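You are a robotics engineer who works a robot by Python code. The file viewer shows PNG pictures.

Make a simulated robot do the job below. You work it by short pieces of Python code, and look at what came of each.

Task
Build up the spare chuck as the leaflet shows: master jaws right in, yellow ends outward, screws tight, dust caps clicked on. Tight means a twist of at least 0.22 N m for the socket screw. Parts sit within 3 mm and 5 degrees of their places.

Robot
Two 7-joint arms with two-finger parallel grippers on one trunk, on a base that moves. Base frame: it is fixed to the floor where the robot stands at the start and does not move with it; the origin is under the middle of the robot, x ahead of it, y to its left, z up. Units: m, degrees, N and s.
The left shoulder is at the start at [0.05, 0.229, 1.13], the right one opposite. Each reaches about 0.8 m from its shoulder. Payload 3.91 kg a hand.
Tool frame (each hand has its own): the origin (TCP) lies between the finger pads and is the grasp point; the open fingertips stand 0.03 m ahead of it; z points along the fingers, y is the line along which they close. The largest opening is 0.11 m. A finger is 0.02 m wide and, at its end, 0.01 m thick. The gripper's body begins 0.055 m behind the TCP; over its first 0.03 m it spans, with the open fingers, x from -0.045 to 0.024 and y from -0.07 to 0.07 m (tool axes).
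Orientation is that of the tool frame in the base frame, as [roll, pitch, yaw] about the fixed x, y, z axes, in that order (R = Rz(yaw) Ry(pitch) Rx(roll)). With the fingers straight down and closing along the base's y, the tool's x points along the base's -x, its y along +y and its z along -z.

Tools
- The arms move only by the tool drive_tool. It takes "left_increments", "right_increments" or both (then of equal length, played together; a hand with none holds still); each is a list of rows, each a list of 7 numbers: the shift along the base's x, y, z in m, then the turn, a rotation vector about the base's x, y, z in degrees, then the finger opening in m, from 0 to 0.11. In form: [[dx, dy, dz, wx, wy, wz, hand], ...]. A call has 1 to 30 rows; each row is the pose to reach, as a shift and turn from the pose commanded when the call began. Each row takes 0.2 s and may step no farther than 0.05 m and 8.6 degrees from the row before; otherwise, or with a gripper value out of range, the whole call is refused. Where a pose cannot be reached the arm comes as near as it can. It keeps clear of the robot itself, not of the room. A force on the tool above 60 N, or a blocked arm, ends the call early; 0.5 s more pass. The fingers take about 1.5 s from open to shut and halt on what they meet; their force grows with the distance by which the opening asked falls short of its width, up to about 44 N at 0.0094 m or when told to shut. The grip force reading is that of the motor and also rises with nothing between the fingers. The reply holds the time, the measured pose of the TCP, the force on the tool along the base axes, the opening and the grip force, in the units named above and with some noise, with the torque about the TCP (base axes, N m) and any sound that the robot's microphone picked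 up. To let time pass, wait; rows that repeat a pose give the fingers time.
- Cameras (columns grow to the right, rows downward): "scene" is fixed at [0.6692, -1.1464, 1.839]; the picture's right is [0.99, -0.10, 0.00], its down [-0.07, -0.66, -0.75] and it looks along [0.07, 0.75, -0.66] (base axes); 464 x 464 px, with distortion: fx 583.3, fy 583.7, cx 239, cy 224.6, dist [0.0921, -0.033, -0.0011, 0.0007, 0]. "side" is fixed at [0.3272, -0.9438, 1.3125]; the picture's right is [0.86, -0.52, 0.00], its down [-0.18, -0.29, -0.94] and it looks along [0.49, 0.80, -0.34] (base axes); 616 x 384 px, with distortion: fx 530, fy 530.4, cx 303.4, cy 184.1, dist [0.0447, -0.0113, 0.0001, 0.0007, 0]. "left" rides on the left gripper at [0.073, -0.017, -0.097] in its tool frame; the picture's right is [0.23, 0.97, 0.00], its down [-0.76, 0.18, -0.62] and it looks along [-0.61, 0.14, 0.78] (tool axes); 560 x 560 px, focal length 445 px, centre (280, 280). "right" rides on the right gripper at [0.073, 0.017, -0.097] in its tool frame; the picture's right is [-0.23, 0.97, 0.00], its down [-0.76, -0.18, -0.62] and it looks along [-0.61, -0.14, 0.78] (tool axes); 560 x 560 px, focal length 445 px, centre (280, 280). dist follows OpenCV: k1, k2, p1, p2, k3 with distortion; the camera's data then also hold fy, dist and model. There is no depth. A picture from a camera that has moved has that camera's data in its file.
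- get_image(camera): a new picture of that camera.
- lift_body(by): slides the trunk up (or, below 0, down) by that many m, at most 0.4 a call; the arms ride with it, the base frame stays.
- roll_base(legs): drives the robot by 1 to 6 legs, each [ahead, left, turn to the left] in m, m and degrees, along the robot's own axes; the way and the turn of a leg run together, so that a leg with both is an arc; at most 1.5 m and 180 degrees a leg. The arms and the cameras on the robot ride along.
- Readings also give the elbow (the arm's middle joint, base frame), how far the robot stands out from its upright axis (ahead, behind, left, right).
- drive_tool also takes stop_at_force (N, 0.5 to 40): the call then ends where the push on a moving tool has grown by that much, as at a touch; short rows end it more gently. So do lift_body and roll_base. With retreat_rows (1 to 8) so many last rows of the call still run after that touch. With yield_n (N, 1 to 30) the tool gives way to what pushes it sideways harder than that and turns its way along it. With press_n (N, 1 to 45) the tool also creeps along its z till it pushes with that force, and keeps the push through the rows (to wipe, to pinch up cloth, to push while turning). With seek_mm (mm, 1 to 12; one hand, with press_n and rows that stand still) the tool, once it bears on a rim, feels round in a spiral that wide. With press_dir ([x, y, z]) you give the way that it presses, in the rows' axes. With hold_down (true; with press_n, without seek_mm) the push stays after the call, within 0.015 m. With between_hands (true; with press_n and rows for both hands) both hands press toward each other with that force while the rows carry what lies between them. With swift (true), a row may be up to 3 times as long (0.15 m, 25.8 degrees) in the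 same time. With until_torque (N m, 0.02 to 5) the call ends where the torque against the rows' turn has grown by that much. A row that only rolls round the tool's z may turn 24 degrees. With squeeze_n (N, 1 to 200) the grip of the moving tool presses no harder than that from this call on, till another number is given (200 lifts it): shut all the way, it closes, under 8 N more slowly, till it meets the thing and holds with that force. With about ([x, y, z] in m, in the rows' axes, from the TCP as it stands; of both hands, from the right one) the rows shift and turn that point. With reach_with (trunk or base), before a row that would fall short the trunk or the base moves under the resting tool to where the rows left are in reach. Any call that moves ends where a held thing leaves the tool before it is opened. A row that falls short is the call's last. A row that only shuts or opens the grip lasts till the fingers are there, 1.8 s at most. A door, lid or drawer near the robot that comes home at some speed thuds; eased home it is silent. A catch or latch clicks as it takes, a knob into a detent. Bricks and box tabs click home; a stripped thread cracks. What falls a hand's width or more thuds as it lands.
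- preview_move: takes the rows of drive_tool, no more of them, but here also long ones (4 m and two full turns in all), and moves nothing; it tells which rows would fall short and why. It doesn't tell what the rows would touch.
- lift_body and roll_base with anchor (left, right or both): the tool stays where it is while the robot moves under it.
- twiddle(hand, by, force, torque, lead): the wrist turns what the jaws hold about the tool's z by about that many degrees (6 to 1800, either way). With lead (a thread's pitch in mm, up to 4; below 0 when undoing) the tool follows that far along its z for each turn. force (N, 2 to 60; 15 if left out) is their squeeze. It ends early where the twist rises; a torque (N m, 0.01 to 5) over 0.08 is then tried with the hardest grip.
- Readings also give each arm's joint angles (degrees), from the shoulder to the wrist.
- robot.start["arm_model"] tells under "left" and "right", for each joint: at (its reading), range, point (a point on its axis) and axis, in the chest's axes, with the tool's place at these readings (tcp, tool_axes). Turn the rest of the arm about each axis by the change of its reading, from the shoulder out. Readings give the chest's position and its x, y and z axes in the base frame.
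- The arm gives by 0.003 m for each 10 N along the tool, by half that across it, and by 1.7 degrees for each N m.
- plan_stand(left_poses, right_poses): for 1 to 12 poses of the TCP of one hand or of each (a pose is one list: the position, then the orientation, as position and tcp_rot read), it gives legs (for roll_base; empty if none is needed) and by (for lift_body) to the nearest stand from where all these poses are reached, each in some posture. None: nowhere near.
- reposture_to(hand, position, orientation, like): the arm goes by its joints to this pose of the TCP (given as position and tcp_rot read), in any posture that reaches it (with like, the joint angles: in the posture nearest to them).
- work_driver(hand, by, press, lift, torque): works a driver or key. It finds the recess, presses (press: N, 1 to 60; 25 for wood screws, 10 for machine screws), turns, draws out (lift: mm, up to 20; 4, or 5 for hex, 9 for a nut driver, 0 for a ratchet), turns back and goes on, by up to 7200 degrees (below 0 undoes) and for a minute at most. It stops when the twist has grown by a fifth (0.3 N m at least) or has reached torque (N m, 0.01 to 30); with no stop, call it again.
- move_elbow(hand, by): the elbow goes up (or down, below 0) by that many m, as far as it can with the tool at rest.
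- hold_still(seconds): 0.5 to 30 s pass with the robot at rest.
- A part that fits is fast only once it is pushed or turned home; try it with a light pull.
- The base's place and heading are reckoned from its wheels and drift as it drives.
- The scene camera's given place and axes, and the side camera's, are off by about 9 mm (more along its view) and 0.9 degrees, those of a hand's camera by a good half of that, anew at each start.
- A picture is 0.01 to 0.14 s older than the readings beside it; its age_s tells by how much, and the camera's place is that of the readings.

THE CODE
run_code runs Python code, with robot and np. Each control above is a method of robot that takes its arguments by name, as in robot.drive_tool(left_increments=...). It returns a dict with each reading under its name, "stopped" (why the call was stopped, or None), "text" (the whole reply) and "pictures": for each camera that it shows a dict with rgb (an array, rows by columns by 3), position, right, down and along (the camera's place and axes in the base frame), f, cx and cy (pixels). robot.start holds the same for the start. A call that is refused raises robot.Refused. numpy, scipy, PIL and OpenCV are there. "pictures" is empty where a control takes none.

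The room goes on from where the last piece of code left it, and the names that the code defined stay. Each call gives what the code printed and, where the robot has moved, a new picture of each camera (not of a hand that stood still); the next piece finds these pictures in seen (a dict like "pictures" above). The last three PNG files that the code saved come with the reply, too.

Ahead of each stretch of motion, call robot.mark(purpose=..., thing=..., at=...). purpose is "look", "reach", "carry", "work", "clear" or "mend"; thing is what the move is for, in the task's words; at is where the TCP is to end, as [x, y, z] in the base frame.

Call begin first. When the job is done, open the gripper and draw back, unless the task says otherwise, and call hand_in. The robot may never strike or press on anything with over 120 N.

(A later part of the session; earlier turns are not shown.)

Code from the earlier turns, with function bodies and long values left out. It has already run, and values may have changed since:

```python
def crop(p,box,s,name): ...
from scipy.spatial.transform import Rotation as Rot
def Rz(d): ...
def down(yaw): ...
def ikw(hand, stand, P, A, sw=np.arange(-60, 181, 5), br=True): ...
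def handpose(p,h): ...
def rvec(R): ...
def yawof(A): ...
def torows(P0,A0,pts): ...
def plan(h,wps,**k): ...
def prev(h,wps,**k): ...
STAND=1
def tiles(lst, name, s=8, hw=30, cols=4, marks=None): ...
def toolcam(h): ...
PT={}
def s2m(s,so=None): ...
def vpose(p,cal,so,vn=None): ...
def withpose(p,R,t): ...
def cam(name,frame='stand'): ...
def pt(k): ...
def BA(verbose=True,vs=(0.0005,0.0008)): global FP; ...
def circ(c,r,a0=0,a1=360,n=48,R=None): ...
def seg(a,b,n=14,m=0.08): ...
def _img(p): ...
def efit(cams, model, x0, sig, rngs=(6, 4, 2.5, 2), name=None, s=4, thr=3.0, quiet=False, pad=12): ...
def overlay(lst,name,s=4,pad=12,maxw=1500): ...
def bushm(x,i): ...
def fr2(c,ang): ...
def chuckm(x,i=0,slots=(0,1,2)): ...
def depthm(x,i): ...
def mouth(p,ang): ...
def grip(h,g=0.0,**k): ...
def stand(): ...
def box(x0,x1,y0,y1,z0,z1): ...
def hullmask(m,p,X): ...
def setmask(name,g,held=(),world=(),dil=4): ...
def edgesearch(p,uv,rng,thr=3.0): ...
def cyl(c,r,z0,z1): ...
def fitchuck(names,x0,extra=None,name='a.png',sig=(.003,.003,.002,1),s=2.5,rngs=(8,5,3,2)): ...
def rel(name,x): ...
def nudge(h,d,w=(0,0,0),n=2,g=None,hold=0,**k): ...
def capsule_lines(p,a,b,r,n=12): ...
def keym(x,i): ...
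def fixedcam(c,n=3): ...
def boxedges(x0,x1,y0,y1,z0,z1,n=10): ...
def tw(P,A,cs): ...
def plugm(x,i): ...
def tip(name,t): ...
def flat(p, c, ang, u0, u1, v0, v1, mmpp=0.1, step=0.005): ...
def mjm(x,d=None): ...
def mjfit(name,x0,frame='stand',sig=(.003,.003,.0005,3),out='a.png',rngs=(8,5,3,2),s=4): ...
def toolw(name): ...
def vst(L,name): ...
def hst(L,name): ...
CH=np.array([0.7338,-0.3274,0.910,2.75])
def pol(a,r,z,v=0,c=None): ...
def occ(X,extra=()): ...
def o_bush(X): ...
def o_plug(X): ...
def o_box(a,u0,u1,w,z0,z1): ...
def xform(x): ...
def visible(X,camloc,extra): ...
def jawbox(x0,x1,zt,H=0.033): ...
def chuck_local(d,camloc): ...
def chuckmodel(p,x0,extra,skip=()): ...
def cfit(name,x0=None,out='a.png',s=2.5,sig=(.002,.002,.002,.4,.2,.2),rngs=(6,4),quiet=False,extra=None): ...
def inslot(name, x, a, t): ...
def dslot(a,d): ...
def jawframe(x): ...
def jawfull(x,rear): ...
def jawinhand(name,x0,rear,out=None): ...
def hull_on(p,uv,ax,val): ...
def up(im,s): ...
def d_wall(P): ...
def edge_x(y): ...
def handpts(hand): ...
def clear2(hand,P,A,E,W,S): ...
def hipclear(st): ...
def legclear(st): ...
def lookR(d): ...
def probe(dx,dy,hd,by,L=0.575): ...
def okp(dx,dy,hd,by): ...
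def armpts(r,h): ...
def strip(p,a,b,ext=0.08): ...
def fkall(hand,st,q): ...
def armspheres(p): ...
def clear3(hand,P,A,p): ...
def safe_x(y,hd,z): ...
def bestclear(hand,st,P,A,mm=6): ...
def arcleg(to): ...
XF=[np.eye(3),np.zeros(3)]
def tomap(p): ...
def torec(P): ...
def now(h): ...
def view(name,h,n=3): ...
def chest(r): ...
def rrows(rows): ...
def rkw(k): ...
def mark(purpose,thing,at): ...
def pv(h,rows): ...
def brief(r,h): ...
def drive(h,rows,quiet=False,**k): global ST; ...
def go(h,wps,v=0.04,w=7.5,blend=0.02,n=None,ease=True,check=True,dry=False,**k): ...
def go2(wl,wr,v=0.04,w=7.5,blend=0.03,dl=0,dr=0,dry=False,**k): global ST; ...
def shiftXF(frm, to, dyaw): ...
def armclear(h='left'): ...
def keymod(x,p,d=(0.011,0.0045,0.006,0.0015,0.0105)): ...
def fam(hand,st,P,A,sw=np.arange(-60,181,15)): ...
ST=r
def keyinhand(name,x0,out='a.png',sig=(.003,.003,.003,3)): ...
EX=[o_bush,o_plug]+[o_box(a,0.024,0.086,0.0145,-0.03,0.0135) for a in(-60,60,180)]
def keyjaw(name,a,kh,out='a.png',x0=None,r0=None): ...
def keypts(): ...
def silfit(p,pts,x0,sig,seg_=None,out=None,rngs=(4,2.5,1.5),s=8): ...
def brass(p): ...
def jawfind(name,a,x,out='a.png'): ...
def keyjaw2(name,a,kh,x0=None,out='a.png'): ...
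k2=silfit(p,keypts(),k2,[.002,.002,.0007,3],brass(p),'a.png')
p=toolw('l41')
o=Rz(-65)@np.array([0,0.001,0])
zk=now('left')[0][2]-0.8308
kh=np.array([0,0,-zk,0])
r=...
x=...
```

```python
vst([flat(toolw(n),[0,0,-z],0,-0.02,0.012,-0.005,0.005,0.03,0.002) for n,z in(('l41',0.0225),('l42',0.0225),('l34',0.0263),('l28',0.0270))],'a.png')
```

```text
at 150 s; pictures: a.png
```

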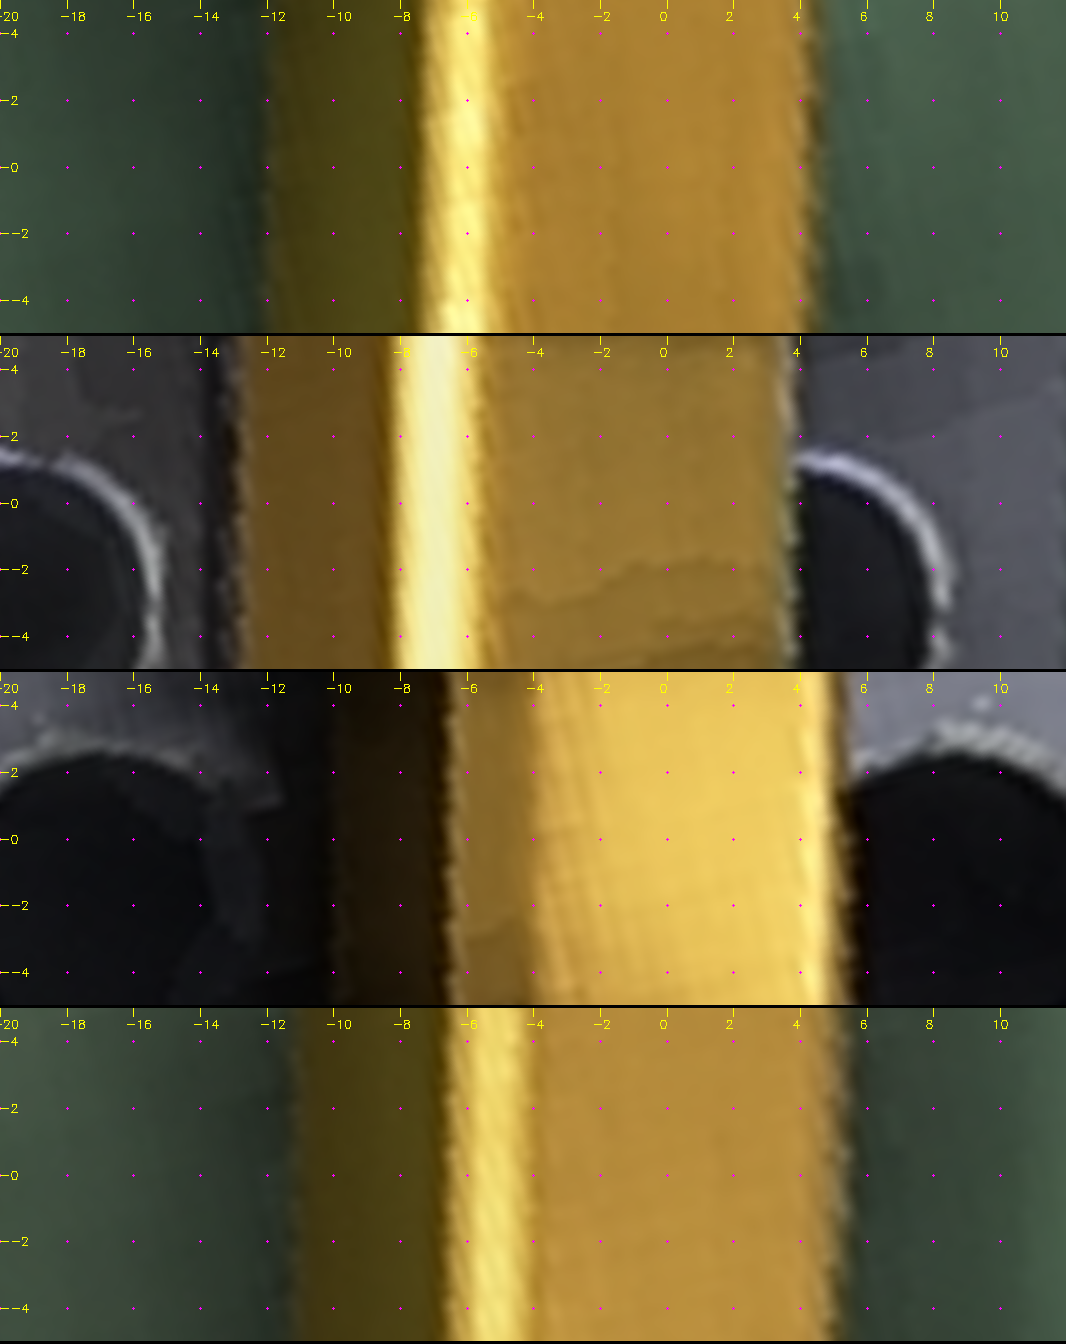

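```python
kh=np.array([-0.0013,0,-0.0223,0])
nudge('left',dslot(-60,[3.1,-0.6,-3.3]),n=2,hold=1); view('l43','left'); d,x=keyjaw('l43',-60,kh,x0=x,out=None)
```

```text
150.5 left pos [ 0.7691 -0.3802  0.9597] F [-0.1 -1.1 -0.1] T [ 0.02 -0.   -0.04] grip 0.0212 15.0 q [-47, 123, 24, 101, -71, 61, -132]
efit [-0.00132, 0.0, -0.0223, 0.24352] sd [4e-05, 0.0, 0.0, 0.4006] n 52 med 0.18 in1 0.77
efit [0.74945, -0.34953, 0.92199, -57.33875] sd [0.00011, 9e-05, 0.00023, 0.21662] n 63 med 0.29 in1 1.00
jaw nose r,v [25.8   0.11 12.68] | key bottom - slot centre (u,v,z over jaw top) [-0.07  0.18  1.59] yaw 0.14
at 151 s; pictures: scene, left, side
```

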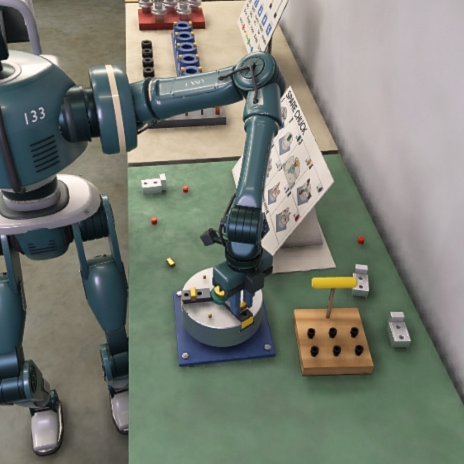

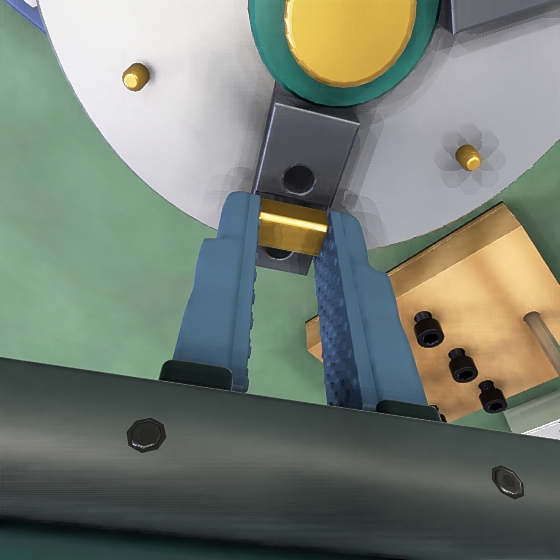

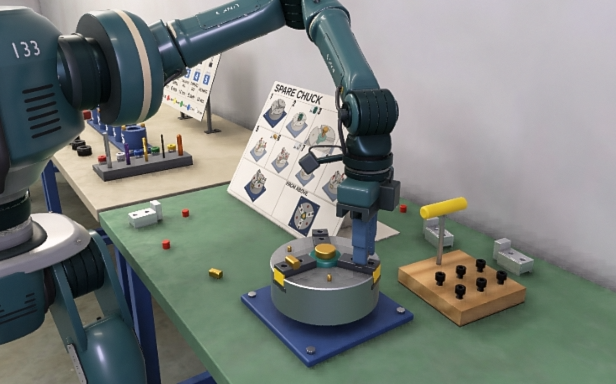

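```python
rows=[[*dslot(-60,[u,0,-z]).tolist(),0,0,0,0.0] for u,z in ((0,1.5),(0,3),(-0.2,4.5),(-0.5,6),(-0.7,7.2),(-0.8,8.2))]
drive('left',rows,stop_at_force=5); view('l44','left'); d,x=keyjaw('l44',-60,kh,x0=x)
```

```text
STOP: stopped in row 6 (left hand): the force on the tool changed by as much as was asked; the commanded pose now li
152.2 left pos [ 0.7676 -0.3806  0.9547] F [ 0.7 -0.2  1.4] T [-0.02  0.01  0.  ] grip 0.0212 15.5 q [-47, 123, 24, 101, -71, 60, -132]
efit [-0.00124, 0.0, -0.0223, 0.10344] sd [6e-05, 0.0, 0.0, 0.49746] n 52 med 0.70 in1 0.65
efit [0.75037, -0.34888, 0.92293, -57.23536] sd [0.00011, 9e-05, 0.00021, 0.17304] n 64 med 0.29 in1 0.98
jaw nose r,v [25.76  0.04 12.65] | key bottom - slot centre (u,v,z over jaw top) [ 0.03 -0.26 -3.8 ] yaw 0.18
at 152 s; pictures: scene, left, side, a.png
```

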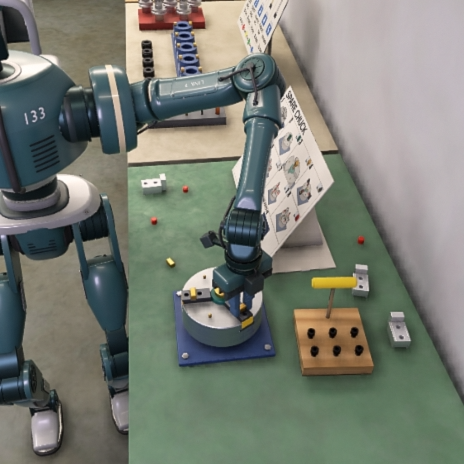

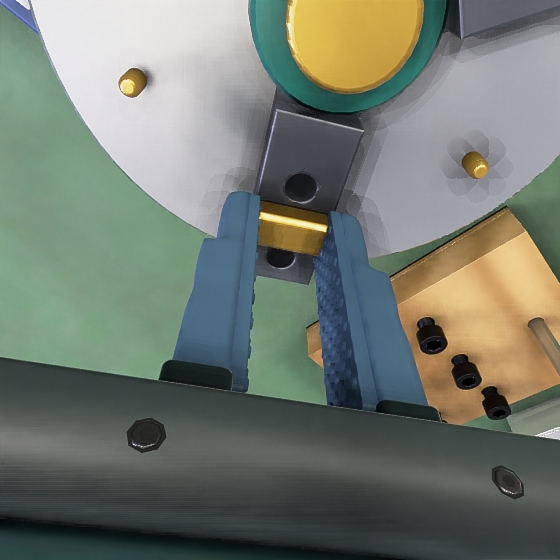

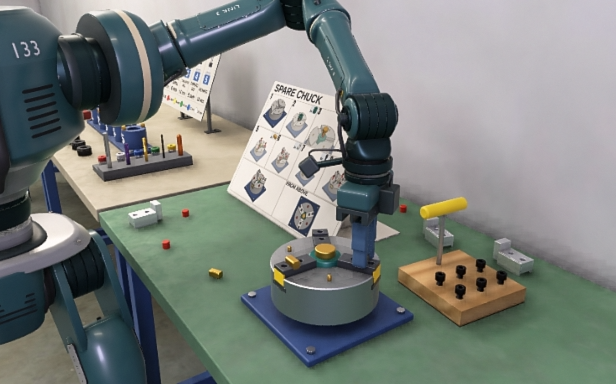

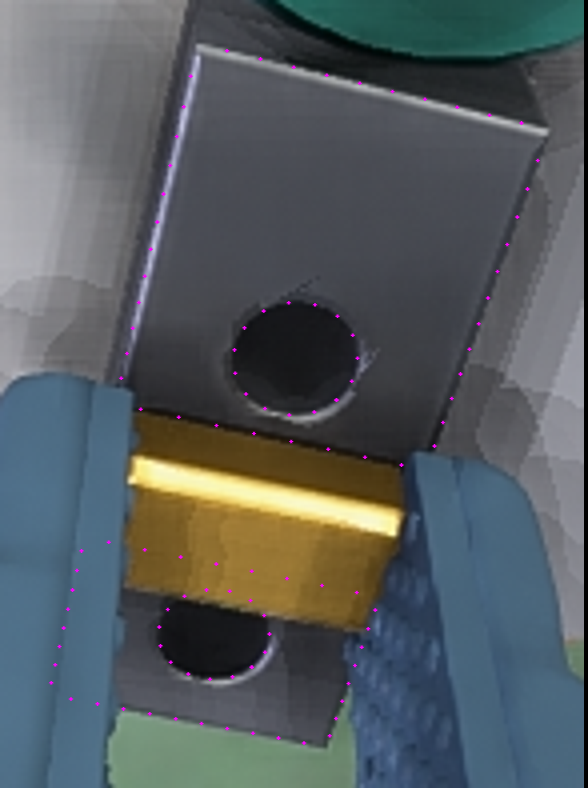

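```python
mark('work','master jaw',pol(-60,0.0605,0.955))
o=dslot(-60,[-1.5,0,0.3]); drive('left',[[*o,0,0,0,0.0],[*o,0,0,0,0.0]])
mark('clear','brass key',pol(-60,0.061,0.995))
o=dslot(-60,[0.6,0,0]); drive('left',[[o[0],o[1],0,0,0,0,0.026],[o[0],o[1],0.001,0,0,0,0.034],[o[0],o[1],0.012,0,0,0,0.034],[o[0],o[1],0.04,0,0,0,0.034]],quiet=True); view('l45','left')
for s_ in[(0.18,-0.024,-79.3,1.18),(0.17,-0.06,-65,1.18),(0.2,-0.1,-50,1.18)]:
    print(s_)
    for nm,P,yaws in(('k1',[0.6237,-0.1371,0.854],(31,)),('t1',[0.575,0.158,0.862],(8,)),('j60',pol(60,0.06,0.96),(62.8,)),('j-60',pol(-60,0.06,0.96),(-57,))):
        for yw in yaws: print('  ',nm,yw); fam('left',s_,P,down(yw))
```

```text
152.6 left pos [ 0.7676 -0.3805  0.9547] F [ 1.5 -2.  -0.2] T [-0.06 -0.06  0.  ] grip 0.0212 15.9 q [-47, 123, 24, 101, -72, 60, -132]
(0.18, -0.024, -79.3, 1.18)
   k1 31
     br 0 sw -60 [-60, 135] [101, -1, 130, 135, 113, 54, 153] m 9 E [ 0.48 -0.33  1.22]
     br 1 sw 15 [15, 120] [-29, 129, -39, 135, -128, 16, -1] m 9 E [ 0.68 -0.09  1.34]
   t1 8
     br 0 sw -60 [-60, 120] [130, 71, 89, 133, 109, 54, 56] m 11 E [ 0.72 -0.03  1.23]
     br 1 sw -60 [-60, -15] [-50, 109, -91, 133, 109, 54, 56] m 11 E [ 0.72 -0.03  1.23]
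   j60 62.8
     br 0 sw -45 [-60, 120] [119, 6, 123, 99, 61, 54, -125] m 24 E [ 0.51 -0.29  1.32]
     br 1 sw 75 [15, 90] [10, 99, -23, 99, -84, 76, -32] m 39 E [0.72 0.01 1.22]
   j-60 -57
     br 0 sw -60 [-60, 135] [105, 0, 116, 79, 68, 68, 130] m 23 E [ 0.49 -0.32  1.25]
     br 1 sw 60 [30, 60] [-52, 116, 29, 79, -68, 68, -155] m 14 E [ 0.71 -0.1   1.25]
(0.17, -0.06, -65, 1.18)
   k1 31
     br 0 sw 90 [-60, 135] [-43, 74, 19, 130, -116, 80, -50] m 14 E [0.65 0.16 1.11]
     br 1 sw 30 [15, 75] [-37, 127, -17, 130, -106, 27, -26] m 14 E [ 0.68 -0.01  1.31]
   t1 8
     br 0 sw -60 [-60, 135] [110, 53, 112, 134, 110, 55, 62] m 10 E [ 0.7  -0.05  1.23]
     br 1 sw -45 [-45, 30] [-47, 123, -80, 134, 109, 41, 55] m 10 E [0.69 0.   1.28]
   j60 62.8
     br 0 sw 90 [-60, 120] [80, 74, -83, 93, -93, 87, -34] m 28 E [0.71 0.02 1.16]
     br 1 sw 45 [30, 75] [-41, 127, 10, 93, -59, 56, -42] m 20 E [ 0.68 -0.03  1.31]
   j-60 -57
     br 0 sw 90 [-60, 135] [85, 54, -88, 70, -92, 87, -156] m 16 E [ 0.7  -0.09  1.16]
     br 1 sw 45 [30, 45] [-62, 138, 29, 70, -53, 63, -164] m 4 E [ 0.67 -0.12  1.28]
(0.2, -0.1, -50, 1.18)
   k1 31
     br 0 sw 75 [75, 135] [89, 76, -120, 130, -111, 67, -40] m 14 E [0.69 0.13 1.17]
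     br 1 sw 45 [30, 60] [-54, 127, 12, 130, -106, 41, -29] m 12 E [0.7  0.04 1.28]
   t1 8
     br 0 sw -60 [-60, 135] [105, 36, 121, 138, 113, 55, 60] m 6 E [ 0.71 -0.04  1.23]
     br 1 sw -30 [-45, 60] [-41, 131, -70, 138, 117, 29, 42] m 6 E [0.68 0.07 1.32]
   j60 62.8
     br 0 sw 75 [-45, 120] [103, 54, -114, 92, -82, 77, -32] m 33 E [0.72 0.02 1.22]
     br 1 sw 45 [45, 60] [-54, 141, 28, 92, -58, 56, -40] m 6 E [ 0.69 -0.03  1.31]
   j-60 -57
     br 0 sw 90 [-45, 135] [87, 36, -90, 68, -92, 87, -155] m 17 E [ 0.7  -0.08  1.16]
at 154 s; pictures: scene, left, side
```

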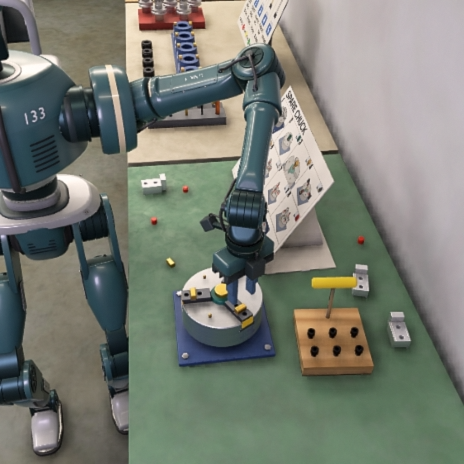

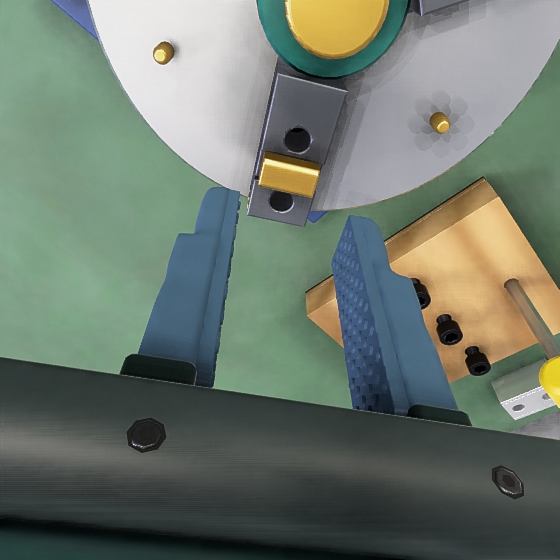

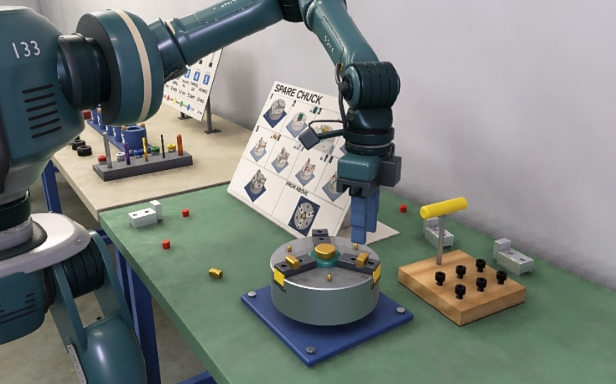

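```python
for s_ in[(0.12,-0.024,-79.3,1.18),(0.12,0.03,-79.3,1.18)]:
    print(s_)
    for nm,P,yw in(('k1',[0.6237,-0.1371,0.854],31),('t1',[0.575,0.158,0.862],8),('t1hi',[0.575,0.158,0.96],8),('j60',pol(60,0.06,0.96),62.8)):
        print(' ',nm)
        for s,q,E,W,S,m in ikw('left',s_,P,down(yw),[30,45,60,75,90],br=False):
            if q[5]>0 and q[0]<120: print('    ',s,q.round(0),round(m))
```

```text
(0.12, -0.024, -79.3, 1.18)
  k1
     30 [ -5. 118. -54. 124. -94.  27. -46.] 20
     45 [ 22. 112. -71. 124. -99.  40. -49.] 20
     60 [  58.  111.  -97.  124. -103.   54.  -53.] 20
     75 [  91.  115. -120.  124. -108.   67.  -57.] 20
     90 [ 113.  123. -132.  124. -113.   79.  -61.] 15
  t1
  t1hi
  j60
     90 [ -8.  87.   6.  85. -92.  87. -43.] 28
     30 [-27. 126. -22.  85. -41.  50. -60.] 21
     45 [-21. 117. -16.  85. -56.  58. -51.] 30
     60 [-14. 107. -10.  85. -70.  67. -46.] 40
     75 [ -8.  97.  -6.  85. -82.  77. -43.] 38
(0.12, 0.03, -79.3, 1.18)
  k1
     90 [ -57.   68.   38.  120. -111.   79.  -55.] 9
     30 [-23. 120. -33. 120. -86.  27. -46.] 24
     45 [ -4. 110. -42. 120. -93.  41. -46.] 24
     60 [ 34. 103. -70. 120. -99.  54. -48.] 24
     75 [  92.  104. -119.  120. -105.   66.  -51.] 24
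  t1
  t1hi
  j60
     90 [ 74.  80. -76.  76. -92.  87. -42.] 28
     30 [-40. 128.  -9.  76. -38.  54. -58.] 19
     45 [-39. 119.   2.  76. -54.  61. -51.] 27
     60 [-42. 110.  18.  76. -68.  69. -46.] 24
     75 [-59. 102.  46.  76. -80.  78. -43.] 7
at 154 s; pictures: none, as the robot has not moved
```

```python
for s_ in[(0.12,-0.06,-55,1.18),(0.15,-0.10,-45,1.18)]:
    print(s_)
    for nm,P,yw in(('k1',[0.6237,-0.1371,0.854],31),('t1',[0.575,0.158,0.862],8),('j60',pol(60,0.06,0.96),62.8),('j180',pol(180,0.06,0.97),2.8)):
        print(' ',nm,[(int(s),q.round(0).astype(int).tolist()) for s,q,E,W,S,m in ikw('left',s_,P,down(yw),[15,30,45,60,75,90],br=False) if q[5]>0 and q[0]<120 and m>3])
```

```text
(0.12, -0.06, -55, 1.18)
  k1 [(75, [87, 78, -114, 116, -103, 66, -54]), (90, [29, 76, -49, 116, -109, 79, -58]), (30, [-50, 135, 0, 116, -79, 28, -53]), (45, [-51, 123, 10, 116, -89, 41, -51]), (60, [-60, 111, 26, 116, -96, 54, -52])]
  t1 [(15, [13, 127, -89, 129, -99, 14, -107]), (30, [35, 128, -100, 129, -99, 27, -113]), (45, [56, 131, -109, 129, -102, 41, -118]), (60, [73, 136, -115, 129, -105, 54, -122]), (75, [89, 142, -119, 129, -109, 67, -127])]
  j60 [(60, [110, 48, -132, 70, -67, 70, -49]), (75, [99, 52, -112, 70, -80, 79, -47]), (90, [85, 54, -88, 70, -92, 87, -46]), (45, [-62, 139, 30, 70, -52, 63, -54])]
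  j180 [(60, [112, 41, -130, 80, -68, 69, -93]), (75, [101, 45, -111, 80, -80, 79, -90]), (90, [87, 47, -90, 80, -92, 88, -90])]
(0.15, -0.1, -45, 1.18)
  k1 [(75, [89, 69, -116, 118, -104, 66, -52]), (90, [52, 70, -74, 118, -110, 79, -56]), (30, [-54, 143, 8, 118, -83, 28, -49]), (45, [-59, 131, 19, 118, -91, 41, -48])]
  t1 [(15, [2, 126, -76, 130, -105, 14, -103]), (30, [26, 124, -89, 130, -102, 27, -112]), (45, [49, 125, -102, 130, -104, 41, -118]), (60, [71, 129, -112, 130, -106, 54, -123]), (75, [89, 135, -119, 130, -110, 67, -128]), (90, [104, 142, -123, 130, -114, 80, -133])]
  j60 [(60, [109, 39, -129, 74, -67, 70, -47]), (75, [98, 44, -110, 74, -80, 78, -44]), (90, [86, 45, -89, 74, -92, 87, -44])]
  j180 [(45, [118, 25, -141, 83, -55, 60, -96]), (60, [110, 32, -126, 83, -68, 69, -91]), (75, [100, 36, -109, 83, -80, 78, -88]), (90, [88, 38, -90, 83, -92, 88, -87])]
at 154 s; pictures: none, as the robot has not moved
```

```python
print(PT, STAND)
for c in ('scene','side'):
    p=robot.get_image(camera=c)['pictures'][c]; crop(p,(0,0,p['rgb'].shape[1],p['rgb'].shape[0]),2,c+'.png')
```

```text
{'bFL': array([ 0.6467, -0.2505,  0.8351]), 'bFR': array([ 0.818 , -0.2421,  0.835 ]), 'bNL': array([ 0.6548, -0.4209,  0.835 ]), 'bNR': array([ 0.826 , -0.4125,  0.8351]), 'bush': array([0.6996, 0.0406, 0.8688]), 'cap1': array([0.6719, 0.1447, 0.832 ]), 'cap2': array([0.5862, 0.015 , 0.832 ]), 'cap3': array([ 1.1067, -0.0967,  0.832 ]), 'd1': array([0.8253, 0.1063, 0.8405]), 'd2': array([0.8436, 0.0842, 0.8687]), 'd3': array([0.83  , 0.1562, 0.854 ]), 'd4': array([0.8424, 0.1094, 0.8689]), 'key1': array([ 0.6276, -0.1408,  0.8302]), 'key2': array([ 0.8833, -0.258 ,  0.8303]), 'lf0': array([ 0.8337, -0.192 ,  0.8239]), 'lf1': array([0.8094, 0.2284, 0.824 ]), 'lf2': array([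 0.985 , -0.1813,  1.0847]), 'm1i': array([ 0.6826, -0.1742,  0.8529]), 'm1o': array([ 0.6811, -0.1468,  0.8529]), 'm2a': array([0.7307, 0.1495, 0.8528]), 'm2b': array([0.7118, 0.1667, 0.8528]), 'm2d': array([0.7507, 0.2095, 0.8528]), 'm2e': array([0.7311, 0.1491, 0.8198]), 'm2f': array([0.7118, 0.1663, 0.8197]), 'm2i': array([0.7356, 0.1737, 0.853 ]), 'm2o': array([0.7538, 0.194 , 0.853 ]), 'nA': array([ 0.703 , -0.2791,  0.9185]), 'nB': array([ 0.7989, -0.3282,  0.9185]), 'nC': array([ 0.708 , -0.3866,  0.9184]), 'pl0': array([ 0.6431, -0.4355,  0.8273]), 'plug': array([ 0.973 , -0.2454,  0.8513]), 's1': array([ 0.9167, -0.4021,  0.865 ]), 's2': array([ 0.9617, -0.4039,  0.865 ]), 's3': array([ 1.0065, -0.406 ,  0.865 ]), 's4': array([ 0.915, -0.447,  0.865]), 's5': array([ 0.9599, -0.449 ,  0.865 ]), 's6': array([ 1.0049, -0.4507,  0.865 ]), 't1i': array([0.5894, 0.1563, 0.844 ]), 't1o': array([0.5637, 0.1529, 0.844 ]), 't2i': array([ 1.067, -0.242,  0.844]), 't2o': array([ 1.0607, -0.2683,  0.844 ]), 't3i': array([ 1.1103, -0.3884,  0.844 ]), 't3o': array([ 1.1079, -0.4146,  0.8441]), 'wb0': array([ 0.8883, -0.4757,  0.8467]), 'wb1': array([ 1.029 , -0.4823,  0.8468]), 'wb2': array([ 0.8958, -0.3256,  0.8467]), 'wb3': array([ 1.0368, -0.3327,  0.8466])} 1
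at 154 s; pictures: scene.png, side.png
```

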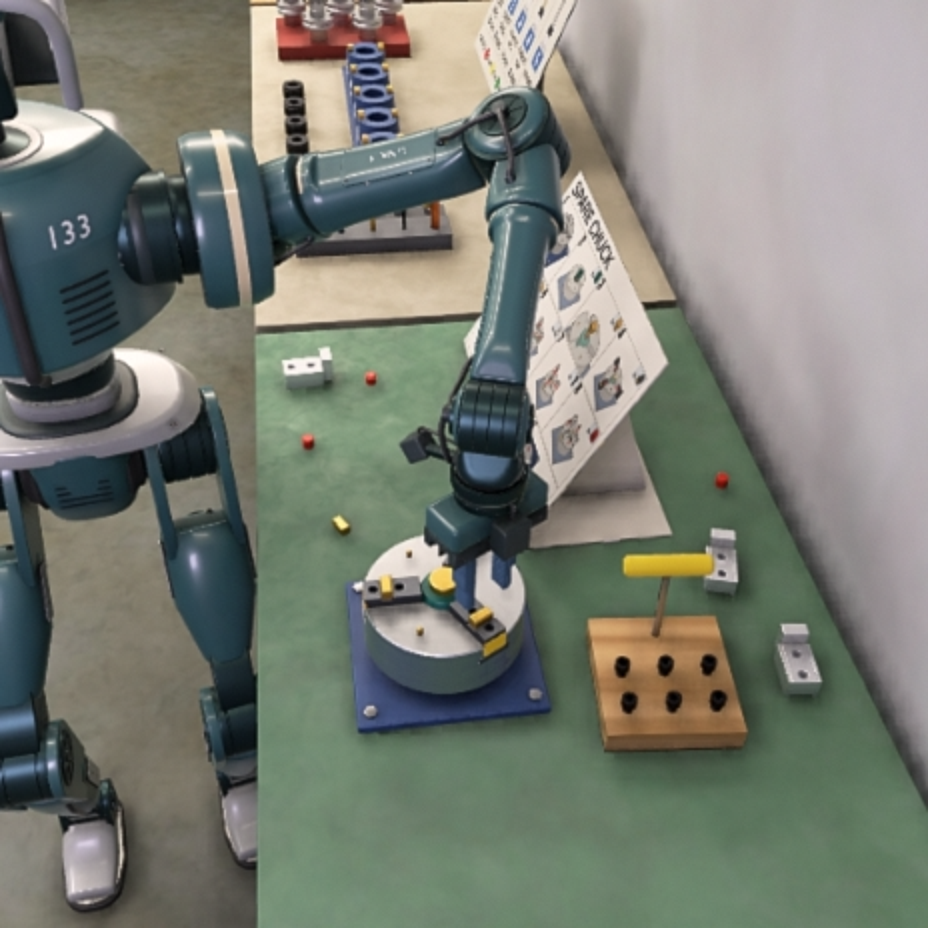

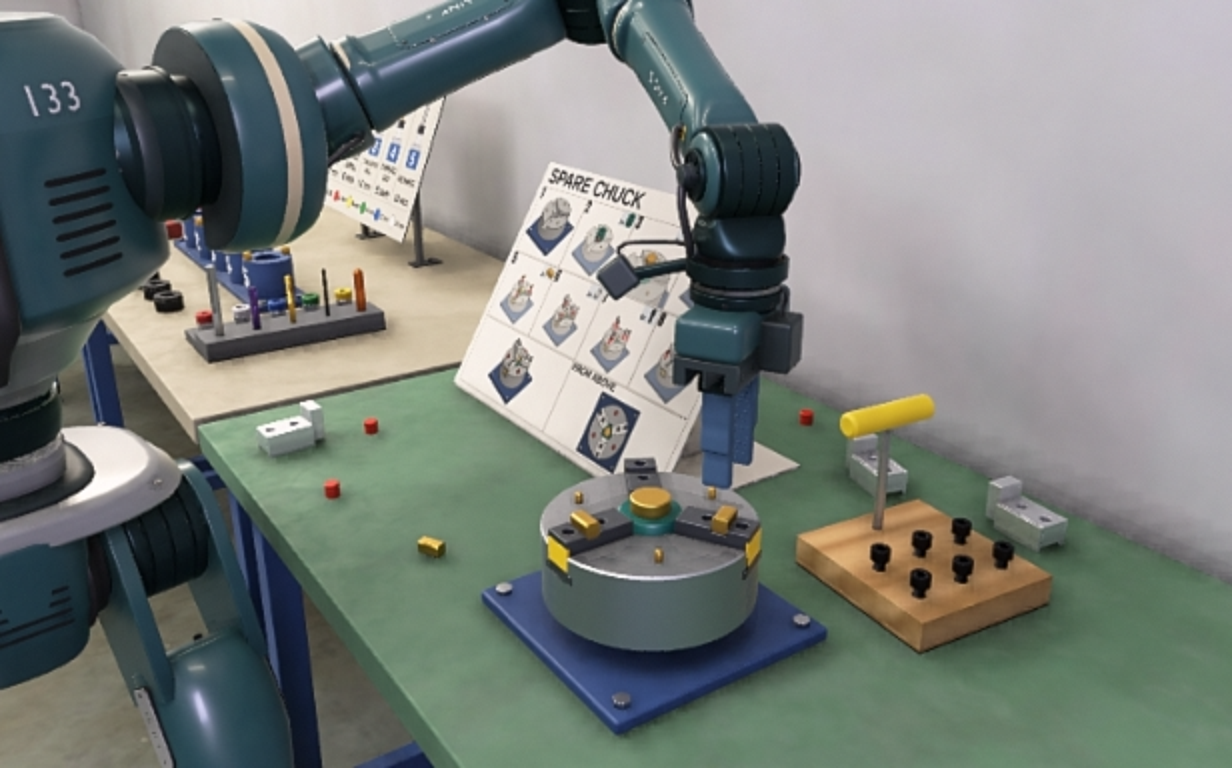

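```python
K1=np.array([0.6237,-0.1371,0.8535]); T1p=np.array([0.572,0.158,0.856])
tg=[('k1',K1,31),('j60',pol(60,0.06,0.95),62.75),('t1',T1p,8),('j180',pol(180,0.06,0.96),2.75)]
for st in [(0.15,-0.10,-45,1.181),(0.15,-0.06,-45,1.181),(0.18,-0.10,-35,1.181),(0.12,-0.06,-55,1.181),(0.10,-0.10,-50,1.181),(0.2,-0.12,-25,1.181)]:
    print(st,'safe_x %.3f hip %.3f leg %.3f'%(safe_x(st[1],st[2],st[3]),hipclear(st),legclear(st)))
    for n,P,y in tg:
        print('  ',n); fam('left',st,P,down(y))
print(robot.start['arm_model']['left'])
```

```text
(0.15, -0.1, -45, 1.181) safe_x 0.298 hip 0.221 leg 0.202
   k1
     br 0 sw 75 [60, 135] [88, 69, -116, 118, -104, 66, -52] m 26 E [0.64 0.14 1.17]
     br 1 sw 45 [30, 45] [-59, 131, 19, 118, -92, 41, -48] m 7 E [0.64 0.06 1.27]
   j60
     br 0 sw 75 [-60, 135] [97, 44, -110, 73, -81, 77, -44] m 37 E [0.66 0.   1.2 ]
   t1
     br 0 sw -60 [-60, 135] [102, 23, 124, 130, 108, 54, 77] m 14 E [ 0.64 -0.07  1.23]
     br 1 sw 15 [-30, 90] [2, 124, -77, 130, -111, 14, -98] m 14 E [0.54 0.22 1.34]
   j180
     br 0 sw 75 [45, 120] [99, 36, -109, 83, -81, 77, -88] m 38 E [ 0.65 -0.04  1.21]
(0.15, -0.06, -45, 1.181) safe_x 0.296 hip 0.219 leg 0.179
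   k1
     br 0 sw 75 [60, 135] [88, 61, -115, 113, -102, 66, -49] m 31 E [0.65 0.14 1.17]
     br 1 sw 45 [45, 45] [-63, 137, 25, 113, -87, 41, -47] m 3 E [0.65 0.06 1.27]
   j60
     br 0 sw 75 [-60, 150] [95, 36, -108, 64, -80, 78, -46] m 37 E [ 0.65 -0.    1.2 ]
   t1
     br 0 sw -60 [-60, 135] [101, 14, 127, 134, 111, 54, 82] m 10 E [ 0.62 -0.08  1.23]
     br 1 sw 15 [-15, 105] [-10, 124, -63, 134, -123, 16, -78] m 10 E [0.56 0.23 1.34]
   j180
     br 0 sw 75 [45, 135] [97, 29, -107, 73, -80, 78, -90] m 37 E [ 0.64 -0.04  1.21]
(0.18, -0.1, -35, 1.181) safe_x 0.308 hip 0.215 leg 0.178
   k1
     br 0 sw 75 [60, 135] [89, 52, -116, 115, -103, 66, -49] m 29 E [0.65 0.13 1.17]
   j60
     br 0 sw 75 [45, 135] [95, 28, -107, 68, -80, 78, -44] m 37 E [0.66 0.   1.2 ]
   t1
     br 0 sw -60 [-60, 135] [101, 6, 129, 134, 112, 54, 80] m 10 E [ 0.63 -0.08  1.23]
     br 1 sw 15 [-15, 105] [-20, 126, -50, 134, -124, 16, -79] m 10 E [0.56 0.23 1.34]
   j180
     br 0 sw 75 [45, 135] [97, 20, -106, 76, -80, 78, -89] m 37 E [ 0.65 -0.04  1.21]
(0.12, -0.06, -55, 1.181) safe_x 0.293 hip 0.231 leg 0.204
   k1
     br 0 sw 75 [75, 135] [86, 78, -113, 115, -103, 66, -54] m 29 E [0.63 0.14 1.17]
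     br 1 sw 45 [30, 60] [-52, 123, 10, 115, -89, 41, -51] m 14 E [0.63 0.06 1.27]
   j60
     br 0 sw 75 [-60, 135] [97, 52, -111, 69, -80, 78, -47] m 36 E [ 0.64 -0.    1.2 ]
     br 1 sw 45 [30, 45] [-64, 139, 31, 69, -53, 62, -54] m 2 E [ 0.63 -0.04  1.27]
   t1
     br 0 sw -60 [-60, 135] [103, 31, 121, 129, 107, 54, 81] m 15 E [ 0.62 -0.08  1.23]
     br 1 sw -15 [-45, 75] [-30, 130, -69, 129, 105, 14, 61] m 15 E [0.6  0.09 1.34]
   j180
     br 0 sw 75 [-45, 135] [99, 45, -111, 79, -81, 78, -90] m 36 E [ 0.64 -0.04  1.21]
     br 1 sw 45 [45, 45] [-62, 146, 34, 79, -55, 60, -98] m 1 E [ 0.61 -0.07  1.29]
(0.1, -0.1, -50, 1.181) safe_x 0.296 hip 0.262 leg 0.243
   k1
     br 0 sw 75 [-60, 135] [86, 77, -112, 112, -101, 66, -62] m 32 E [0.59 0.13 1.17]
     br 1 sw 45 [30, 60] [-53, 123, 12, 112, -86, 41, -60] m 13 E [0.6  0.06 1.27]
   j60
     br 0 sw 75 [-60, 150] [96, 49, -110, 65, -80, 78, -53] m 37 E [ 0.62 -0.02  1.2 ]
   t1
     br 0 sw -60 [-60, 135] [102, 30, 120, 122, 101, 54, 86] m 22 E [ 0.6  -0.08  1.23]
     br 1 sw 15 [-45, 90] [7, 124, -82, 122, -78, 14, -130] m 22 E [0.5  0.19 1.34]
   j180
     br 0 sw 75 [-45, 135] [99, 44, -110, 78, -81, 78, -95] m 37 E [ 0.61 -0.04  1.21]
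(0.2, -0.12, -25, 1.181) safe_x 0.324 hip 0.222 leg 0.176
   k1
     br 0 sw 90 [45, 135] [73, 45, -96, 112, -108, 79, -54] m 32 E [0.63 0.16 1.11]
   j60
     br 0 sw 75 [45, 150] [94, 16, -106, 63, -79, 78, -47] m 37 E [ 0.64 -0.    1.2 ]
   t1
     br 0 sw -60 [-60, 135] [101, -6, 130, 133, 110, 54, 84] m 11 E [ 0.61 -0.08  1.23]
     br 1 sw 15 [15, 90] [-34, 132, -32, 133, -120, 15, -81] m 11 E [0.56 0.23 1.34]
   j180
     br 0 sw 75 [30, 135] [96, 9, -105, 72, -80, 78, -91] m 32 E [ 0.63 -0.04  1.21]
{'at': [104.94, 44.23, -75.25, 111.61, -69.92, 108.76, -107.84], 'range': [[-66.0, 170.0], [-23.0, 147.0], [-147.0, 147.0], [2.0, 144.0], [-164.0, 164.0], [-115.0, 115.0], [-172.0, 172.0]], 'point': [[0.05, 0.1646, 0.0], [0.05, 0.229, 0.0], [0.1144, 0.2939, 0.0172], [0.2764, 0.4314, 0.0657], [0.3214, 0.3527, 0.1031], [0.3805, 0.1689, 0.1689], [0.3806, 0.1689, 0.1139]], 'axis': [[0.0, -1.0, 0.0], [-0.2578, 0.0, 0.9662], [-0.6924, -0.6975, -0.1847], [0.4209, -0.1824, -0.8886], [-0.2899, 0.9011, -0.3223], [0.9518, 0.3067, 0.0015], [-0.0016, 0.0003, 1.0]], 'slides': [False, False, False, False, False, False, False], 'tcp': [0.3808, 0.1688, -0.0211], 'tool_axes': [[-1.0, -0.0005, -0.0016], [-0.0005, 1.0, -0.0003], [0.0016, -0.0003, -1.0]]}
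at 154 s; pictures: none, as the robot has not moved
```

```python
q0=np.array(ST['left_joint angles']); st0=stand(); print(st0)
P0,A0,_=fkall('left',st0,q0); print(P0,yawof(A0)); fam('left',st0,P0,A0)
for s,q,E,W,S,m in ikw('left',st0,P0,A0,np.arange(0,136,15),br=False):
    if q[5]>0: print(s,q.round(0),E.round(2),round(m))
S2=(0.14,-0.09,-48,1.181)
P1,A1,_=fkall('left',S2,q0); print('after roll',P1,yawof(A1))
for sw in (75,90):
  for s,q1,E,W,S,m in ikw('left',S2,K1+[0,0,0.11],down(31),[sw]):
    print('target',s,q1.round(0),m)
    for t in np.linspace(0,1,9):
        P,A,p=fkall('left',S2,q0+(q1-q0)*t); print('  ',P.round(3),A[:,2].round(2),clear3('left',P,A,p).round(3),p[3].round(2))
```

```text
(np.float64(0.3098762620965416), np.float64(-0.023789283599914918), np.float64(-79.34938274998999), np.float64(1.1834))
[ 0.7694 -0.38    0.9951] -57.2498649272667
     br 0 sw 90 [-60, 120] [90, 72, -90, 102, -89, 90, -128] m 25 E [ 0.85 -0.09  1.18]
     br 1 sw 60 [30, 75] [-42, 121, 26, 102, -70, 67, -133] m 24 E [ 0.82 -0.11  1.3 ]
75 [ 122.   68. -130.  102.  -80.   78. -129.] [ 0.84 -0.09  1.24] 17
90 [  90.   72.  -90.  102.  -89.   90. -128.] [ 0.85 -0.09  1.18] 25
105 [  58.   68.  -50.  102.  -99.  102. -129.] [ 0.84 -0.09  1.13] 13
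120 [  42.   59.  -26.  102. -109.  113. -132.] [ 0.82 -0.11  1.07] 2
30 [ -34.  143.    1.  102.  -42.   47. -148.] [ 0.75 -0.15  1.38] 4
45 [ -36.  132.   11.  102.  -58.   56. -139.] [ 0.79 -0.12  1.34] 15
60 [ -42.  121.   26.  102.  -70.   67. -133.] [ 0.82 -0.11  1.3 ] 24
75 [ -58.  112.   50.  102.  -80.   78. -129.] [ 0.84 -0.09  1.24] 8
after roll [ 0.7178 -0.1551  0.9927] -25.900482177276732
target 75 [ 128.   73. -138.  123.  -88.   74.  -55.] 8.895821559757536
   [ 0.718 -0.155  0.993] [-0.01 -0.01 -1.  ] [0.241 0.145 0.391] [0.62 0.11 1.3 ]
   [ 0.741 -0.082  1.007] [ 0.04 -0.01 -1.  ] [0.23  0.135 0.369] [0.59 0.16 1.3 ]
   [ 0.736 -0.035  0.996] [ 0.01 -0.05 -1.  ] [0.222 0.136 0.373] [0.57 0.21 1.28]
   [ 0.714 -0.026  0.97 ] [-0.06 -0.12 -0.99] [0.215 0.138 0.383] [0.56 0.24 1.24]
   [ 0.685 -0.049  0.946] [-0.13 -0.17 -0.98] [0.215 0.152 0.4  ] [0.57 0.24 1.21]
   [ 0.655 -0.087  0.933] [-0.19 -0.19 -0.96] [0.227 0.171 0.421] [0.58 0.22 1.18]
   [ 0.629 -0.122  0.934] [-0.19 -0.16 -0.97] [0.25  0.195 0.447] [0.6  0.2  1.17]
   [ 0.617 -0.141  0.945] [-0.13 -0.09 -0.99] [0.28  0.213 0.473] [0.62 0.17 1.19]
   [ 0.624 -0.137  0.963] [-0.  0. -1.] [0.307 0.211 0.484] [0.62 0.15 1.23]
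target 90 [ 79.  78. -83. 123. -94.  88. -56.] 20.76950870772407
   [ 0.718 -0.155  0.993] [-0.01 -0.01 -1.  ] [0.241 0.145 0.391] [0.62 0.11 1.3 ]
   [ 0.734 -0.098  1.005] [ 0.03  0.02 -1.  ] [0.236 0.14  0.376] [0.6  0.15 1.3 ]
   [ 0.733 -0.056  1.003] [ 0.02  0.01 -1.  ] [0.232 0.143 0.38 ] [0.59 0.19 1.28]
   [ 0.72  -0.035  0.99 ] [-0.01 -0.   -1.  ] [0.23  0.144 0.385] [0.58 0.22 1.26]
   [ 0.701 -0.035  0.972] [-0.05 -0.03 -1.  ] [0.23  0.149 0.397] [0.57 0.23 1.23]
   [ 0.679 -0.053  0.958] [-0.09 -0.05 -0.99] [0.237 0.16  0.415] [0.58 0.23 1.2 ]
   [ 0.658 -0.081  0.951] [-0.1  -0.05 -0.99] [0.252 0.176 0.436] [0.59 0.21 1.17]
   [ 0.638 -0.111  0.953] [-0.07 -0.03 -1.  ] [0.276 0.194 0.461] [0.61 0.19 1.16]
   [ 0.624 -0.137  0.964] [-0.  0. -1.] [0.279 0.211 0.484] [0.62 0.16 1.17]
at 154 s; pictures: none, as the robot has not moved
```

```python
def legto(to):
    x,y,hd=ST['robot x, y, heading']; R,t=XF; a=np.degrees(np.arctan2(R[1,0],R[0,0]))
    p=torec([to[0],to[1],0]); return arcleg((p[0],p[1],to[2]-a))
def rollto(to,**k):
    global ST
    leg=legto(to); print('leg',np.round(leg,3)); r=robot.roll_base(legs=[leg],**k); ST=r; brief(r,'left'); print('stand',np.round(stand(),4)); return r
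mark('reach','key',K1)
r=rollto((0.14,-0.09,-48))
p=view('l46','left'); P,A=handpose(p,'left'); print(P,yawof(A))
crop(p,(0,0,560,560),1.5,'a.png')
```

```text
leg [-0.016 -0.186 31.193]
156.6 left pos [ 0.7136 -0.1586  0.9944] F [-0.6 -0.2 -0.1] T [0.02 0.05 0.  ] grip 0.0339 0.1 q [-41, 122, 25, 102, -69, 66, -133]
stand [  0.1371  -0.0907 -48.4141   1.1837]
[ 0.7134 -0.1586  0.9945] -26.348139600840593
at 157 s; pictures: scene, right, left, side, a.png
```

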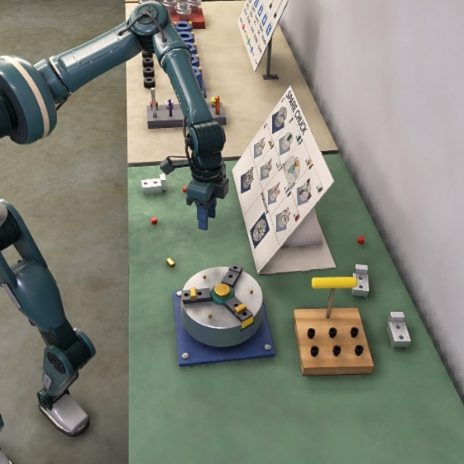

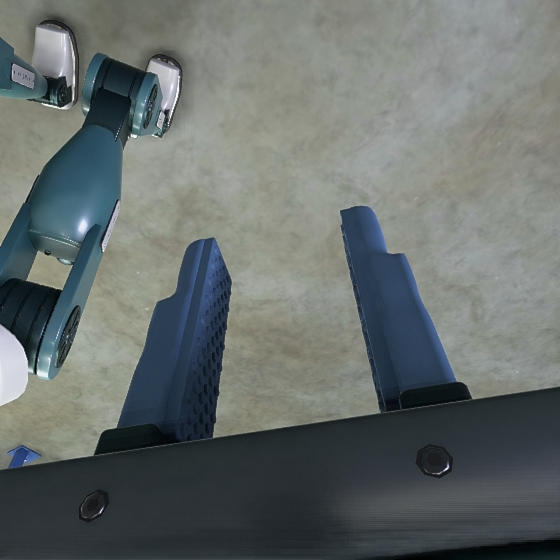

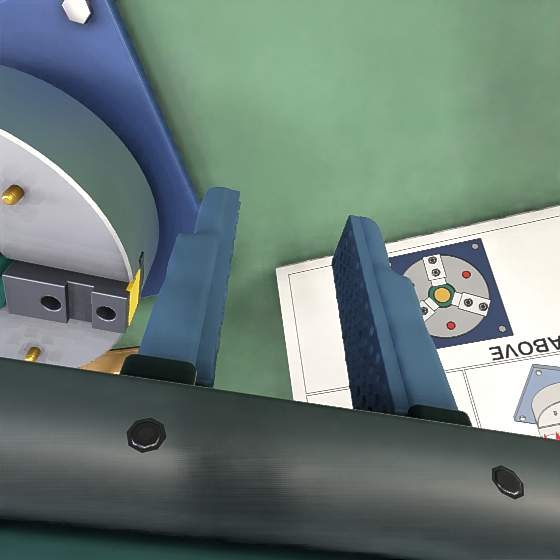

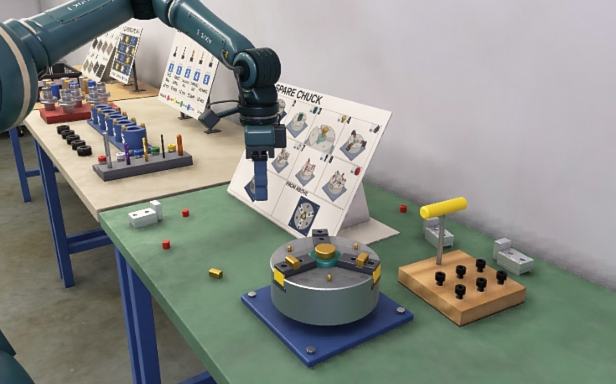

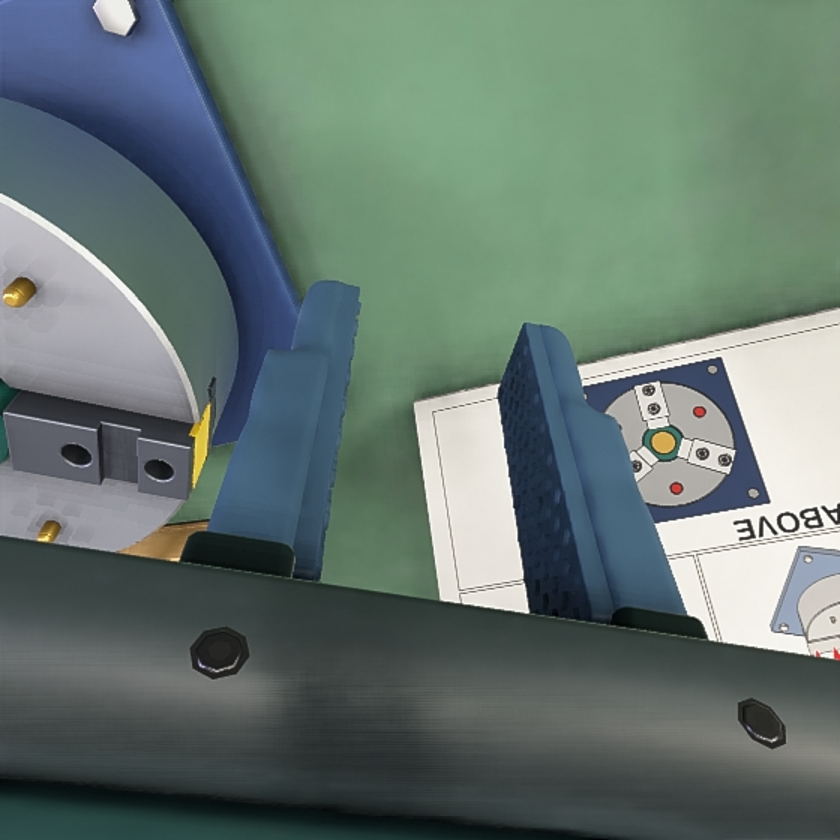

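```python
EX.append(o_box(-60,0.054,0.066,0.011,0.0075,0.0195))
setmask('l46',0.034)
x=cfit('l46',rngs=(14,10,6,4),sig=(.006,.006,.002,1.5,.2,.2),out='a.png')
print(x-np.r_[CH[:4],0,0])
```

```text
efit [0.73328, -0.33176, 0.9115, 2.14623, -0.02252, -0.01771] sd [0.00025, 0.0002, 0.00035, 0.16062, 0.09737, 0.16421] n 97 med 0.12 in1 1.00
[-0.0005 -0.0044  0.0015 -0.6038 -0.0225 -0.0177]
at 157 s; pictures: a.png
```

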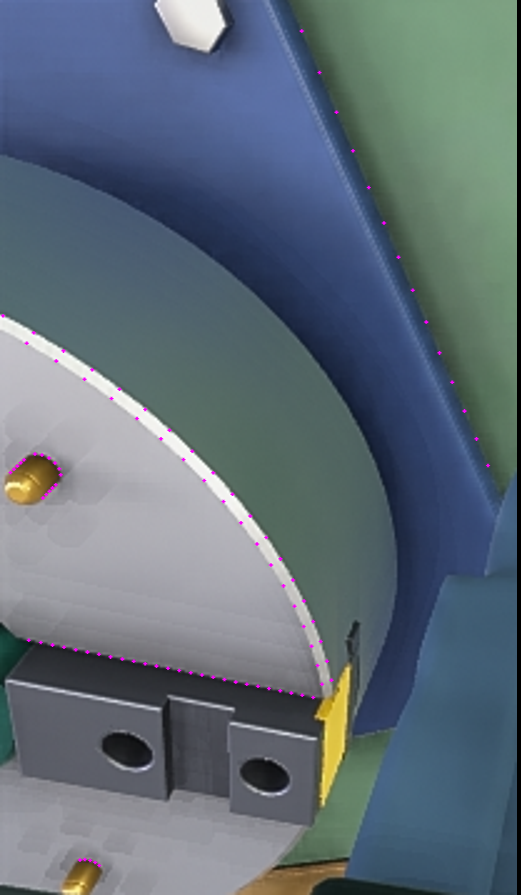

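```python
shiftXF(x,CH,CH[3]-x[3])
def repost(h,P,A,sw=None,like=None):
    global ST
    if like is None:
        o=ikw(h,stand(),P,A,[sw]); like=o[0][1]
    print('like',np.round(like))
    r=robot.reposture_to(hand=h,position=[float(a) for a in torec(P)],orientation=[float(a) for a in Rot.from_matrix(XF[0].T@A).as_euler('xyz',degrees=True)],like=[float(a) for a in like]); ST=r; brief(r,h); return r
mark('reach','key',K1)
r=repost('left',[0.6237,-0.1371,0.915],down(31),sw=85)
p=view('l47','left'); P,A=handpose(p,'left'); print(P,yawof(A),A[:,2])
xk=silfit(cam('l47'),keypts(),[0.6237,-0.1371,0.8312,31],(.003,.003,.0005,4),seg_=brass(p),out='a.png')
```

```text
like [  78.   77.  -92.  121. -100.   79.  -56.]
160.8 left pos [ 0.6238 -0.1365  0.9145] F [-0.6 -0.5  0.1] T [-0.01  0.02 -0.01] grip 0.0339 0.1 q [73, 76, -87, 120, -100, 81, -57]
[ 0.6241 -0.1368  0.9138] 30.97628389586794 [-0.0033  0.0042 -1.    ]
efit [0.62494, -0.13727, 0.83112, 33.61875] sd [0.00018, 0.0002, 0.00047, 0.83101] n 24 med 0.24 in1 0.88
at 161 s; pictures: scene, left, side, a.png
```

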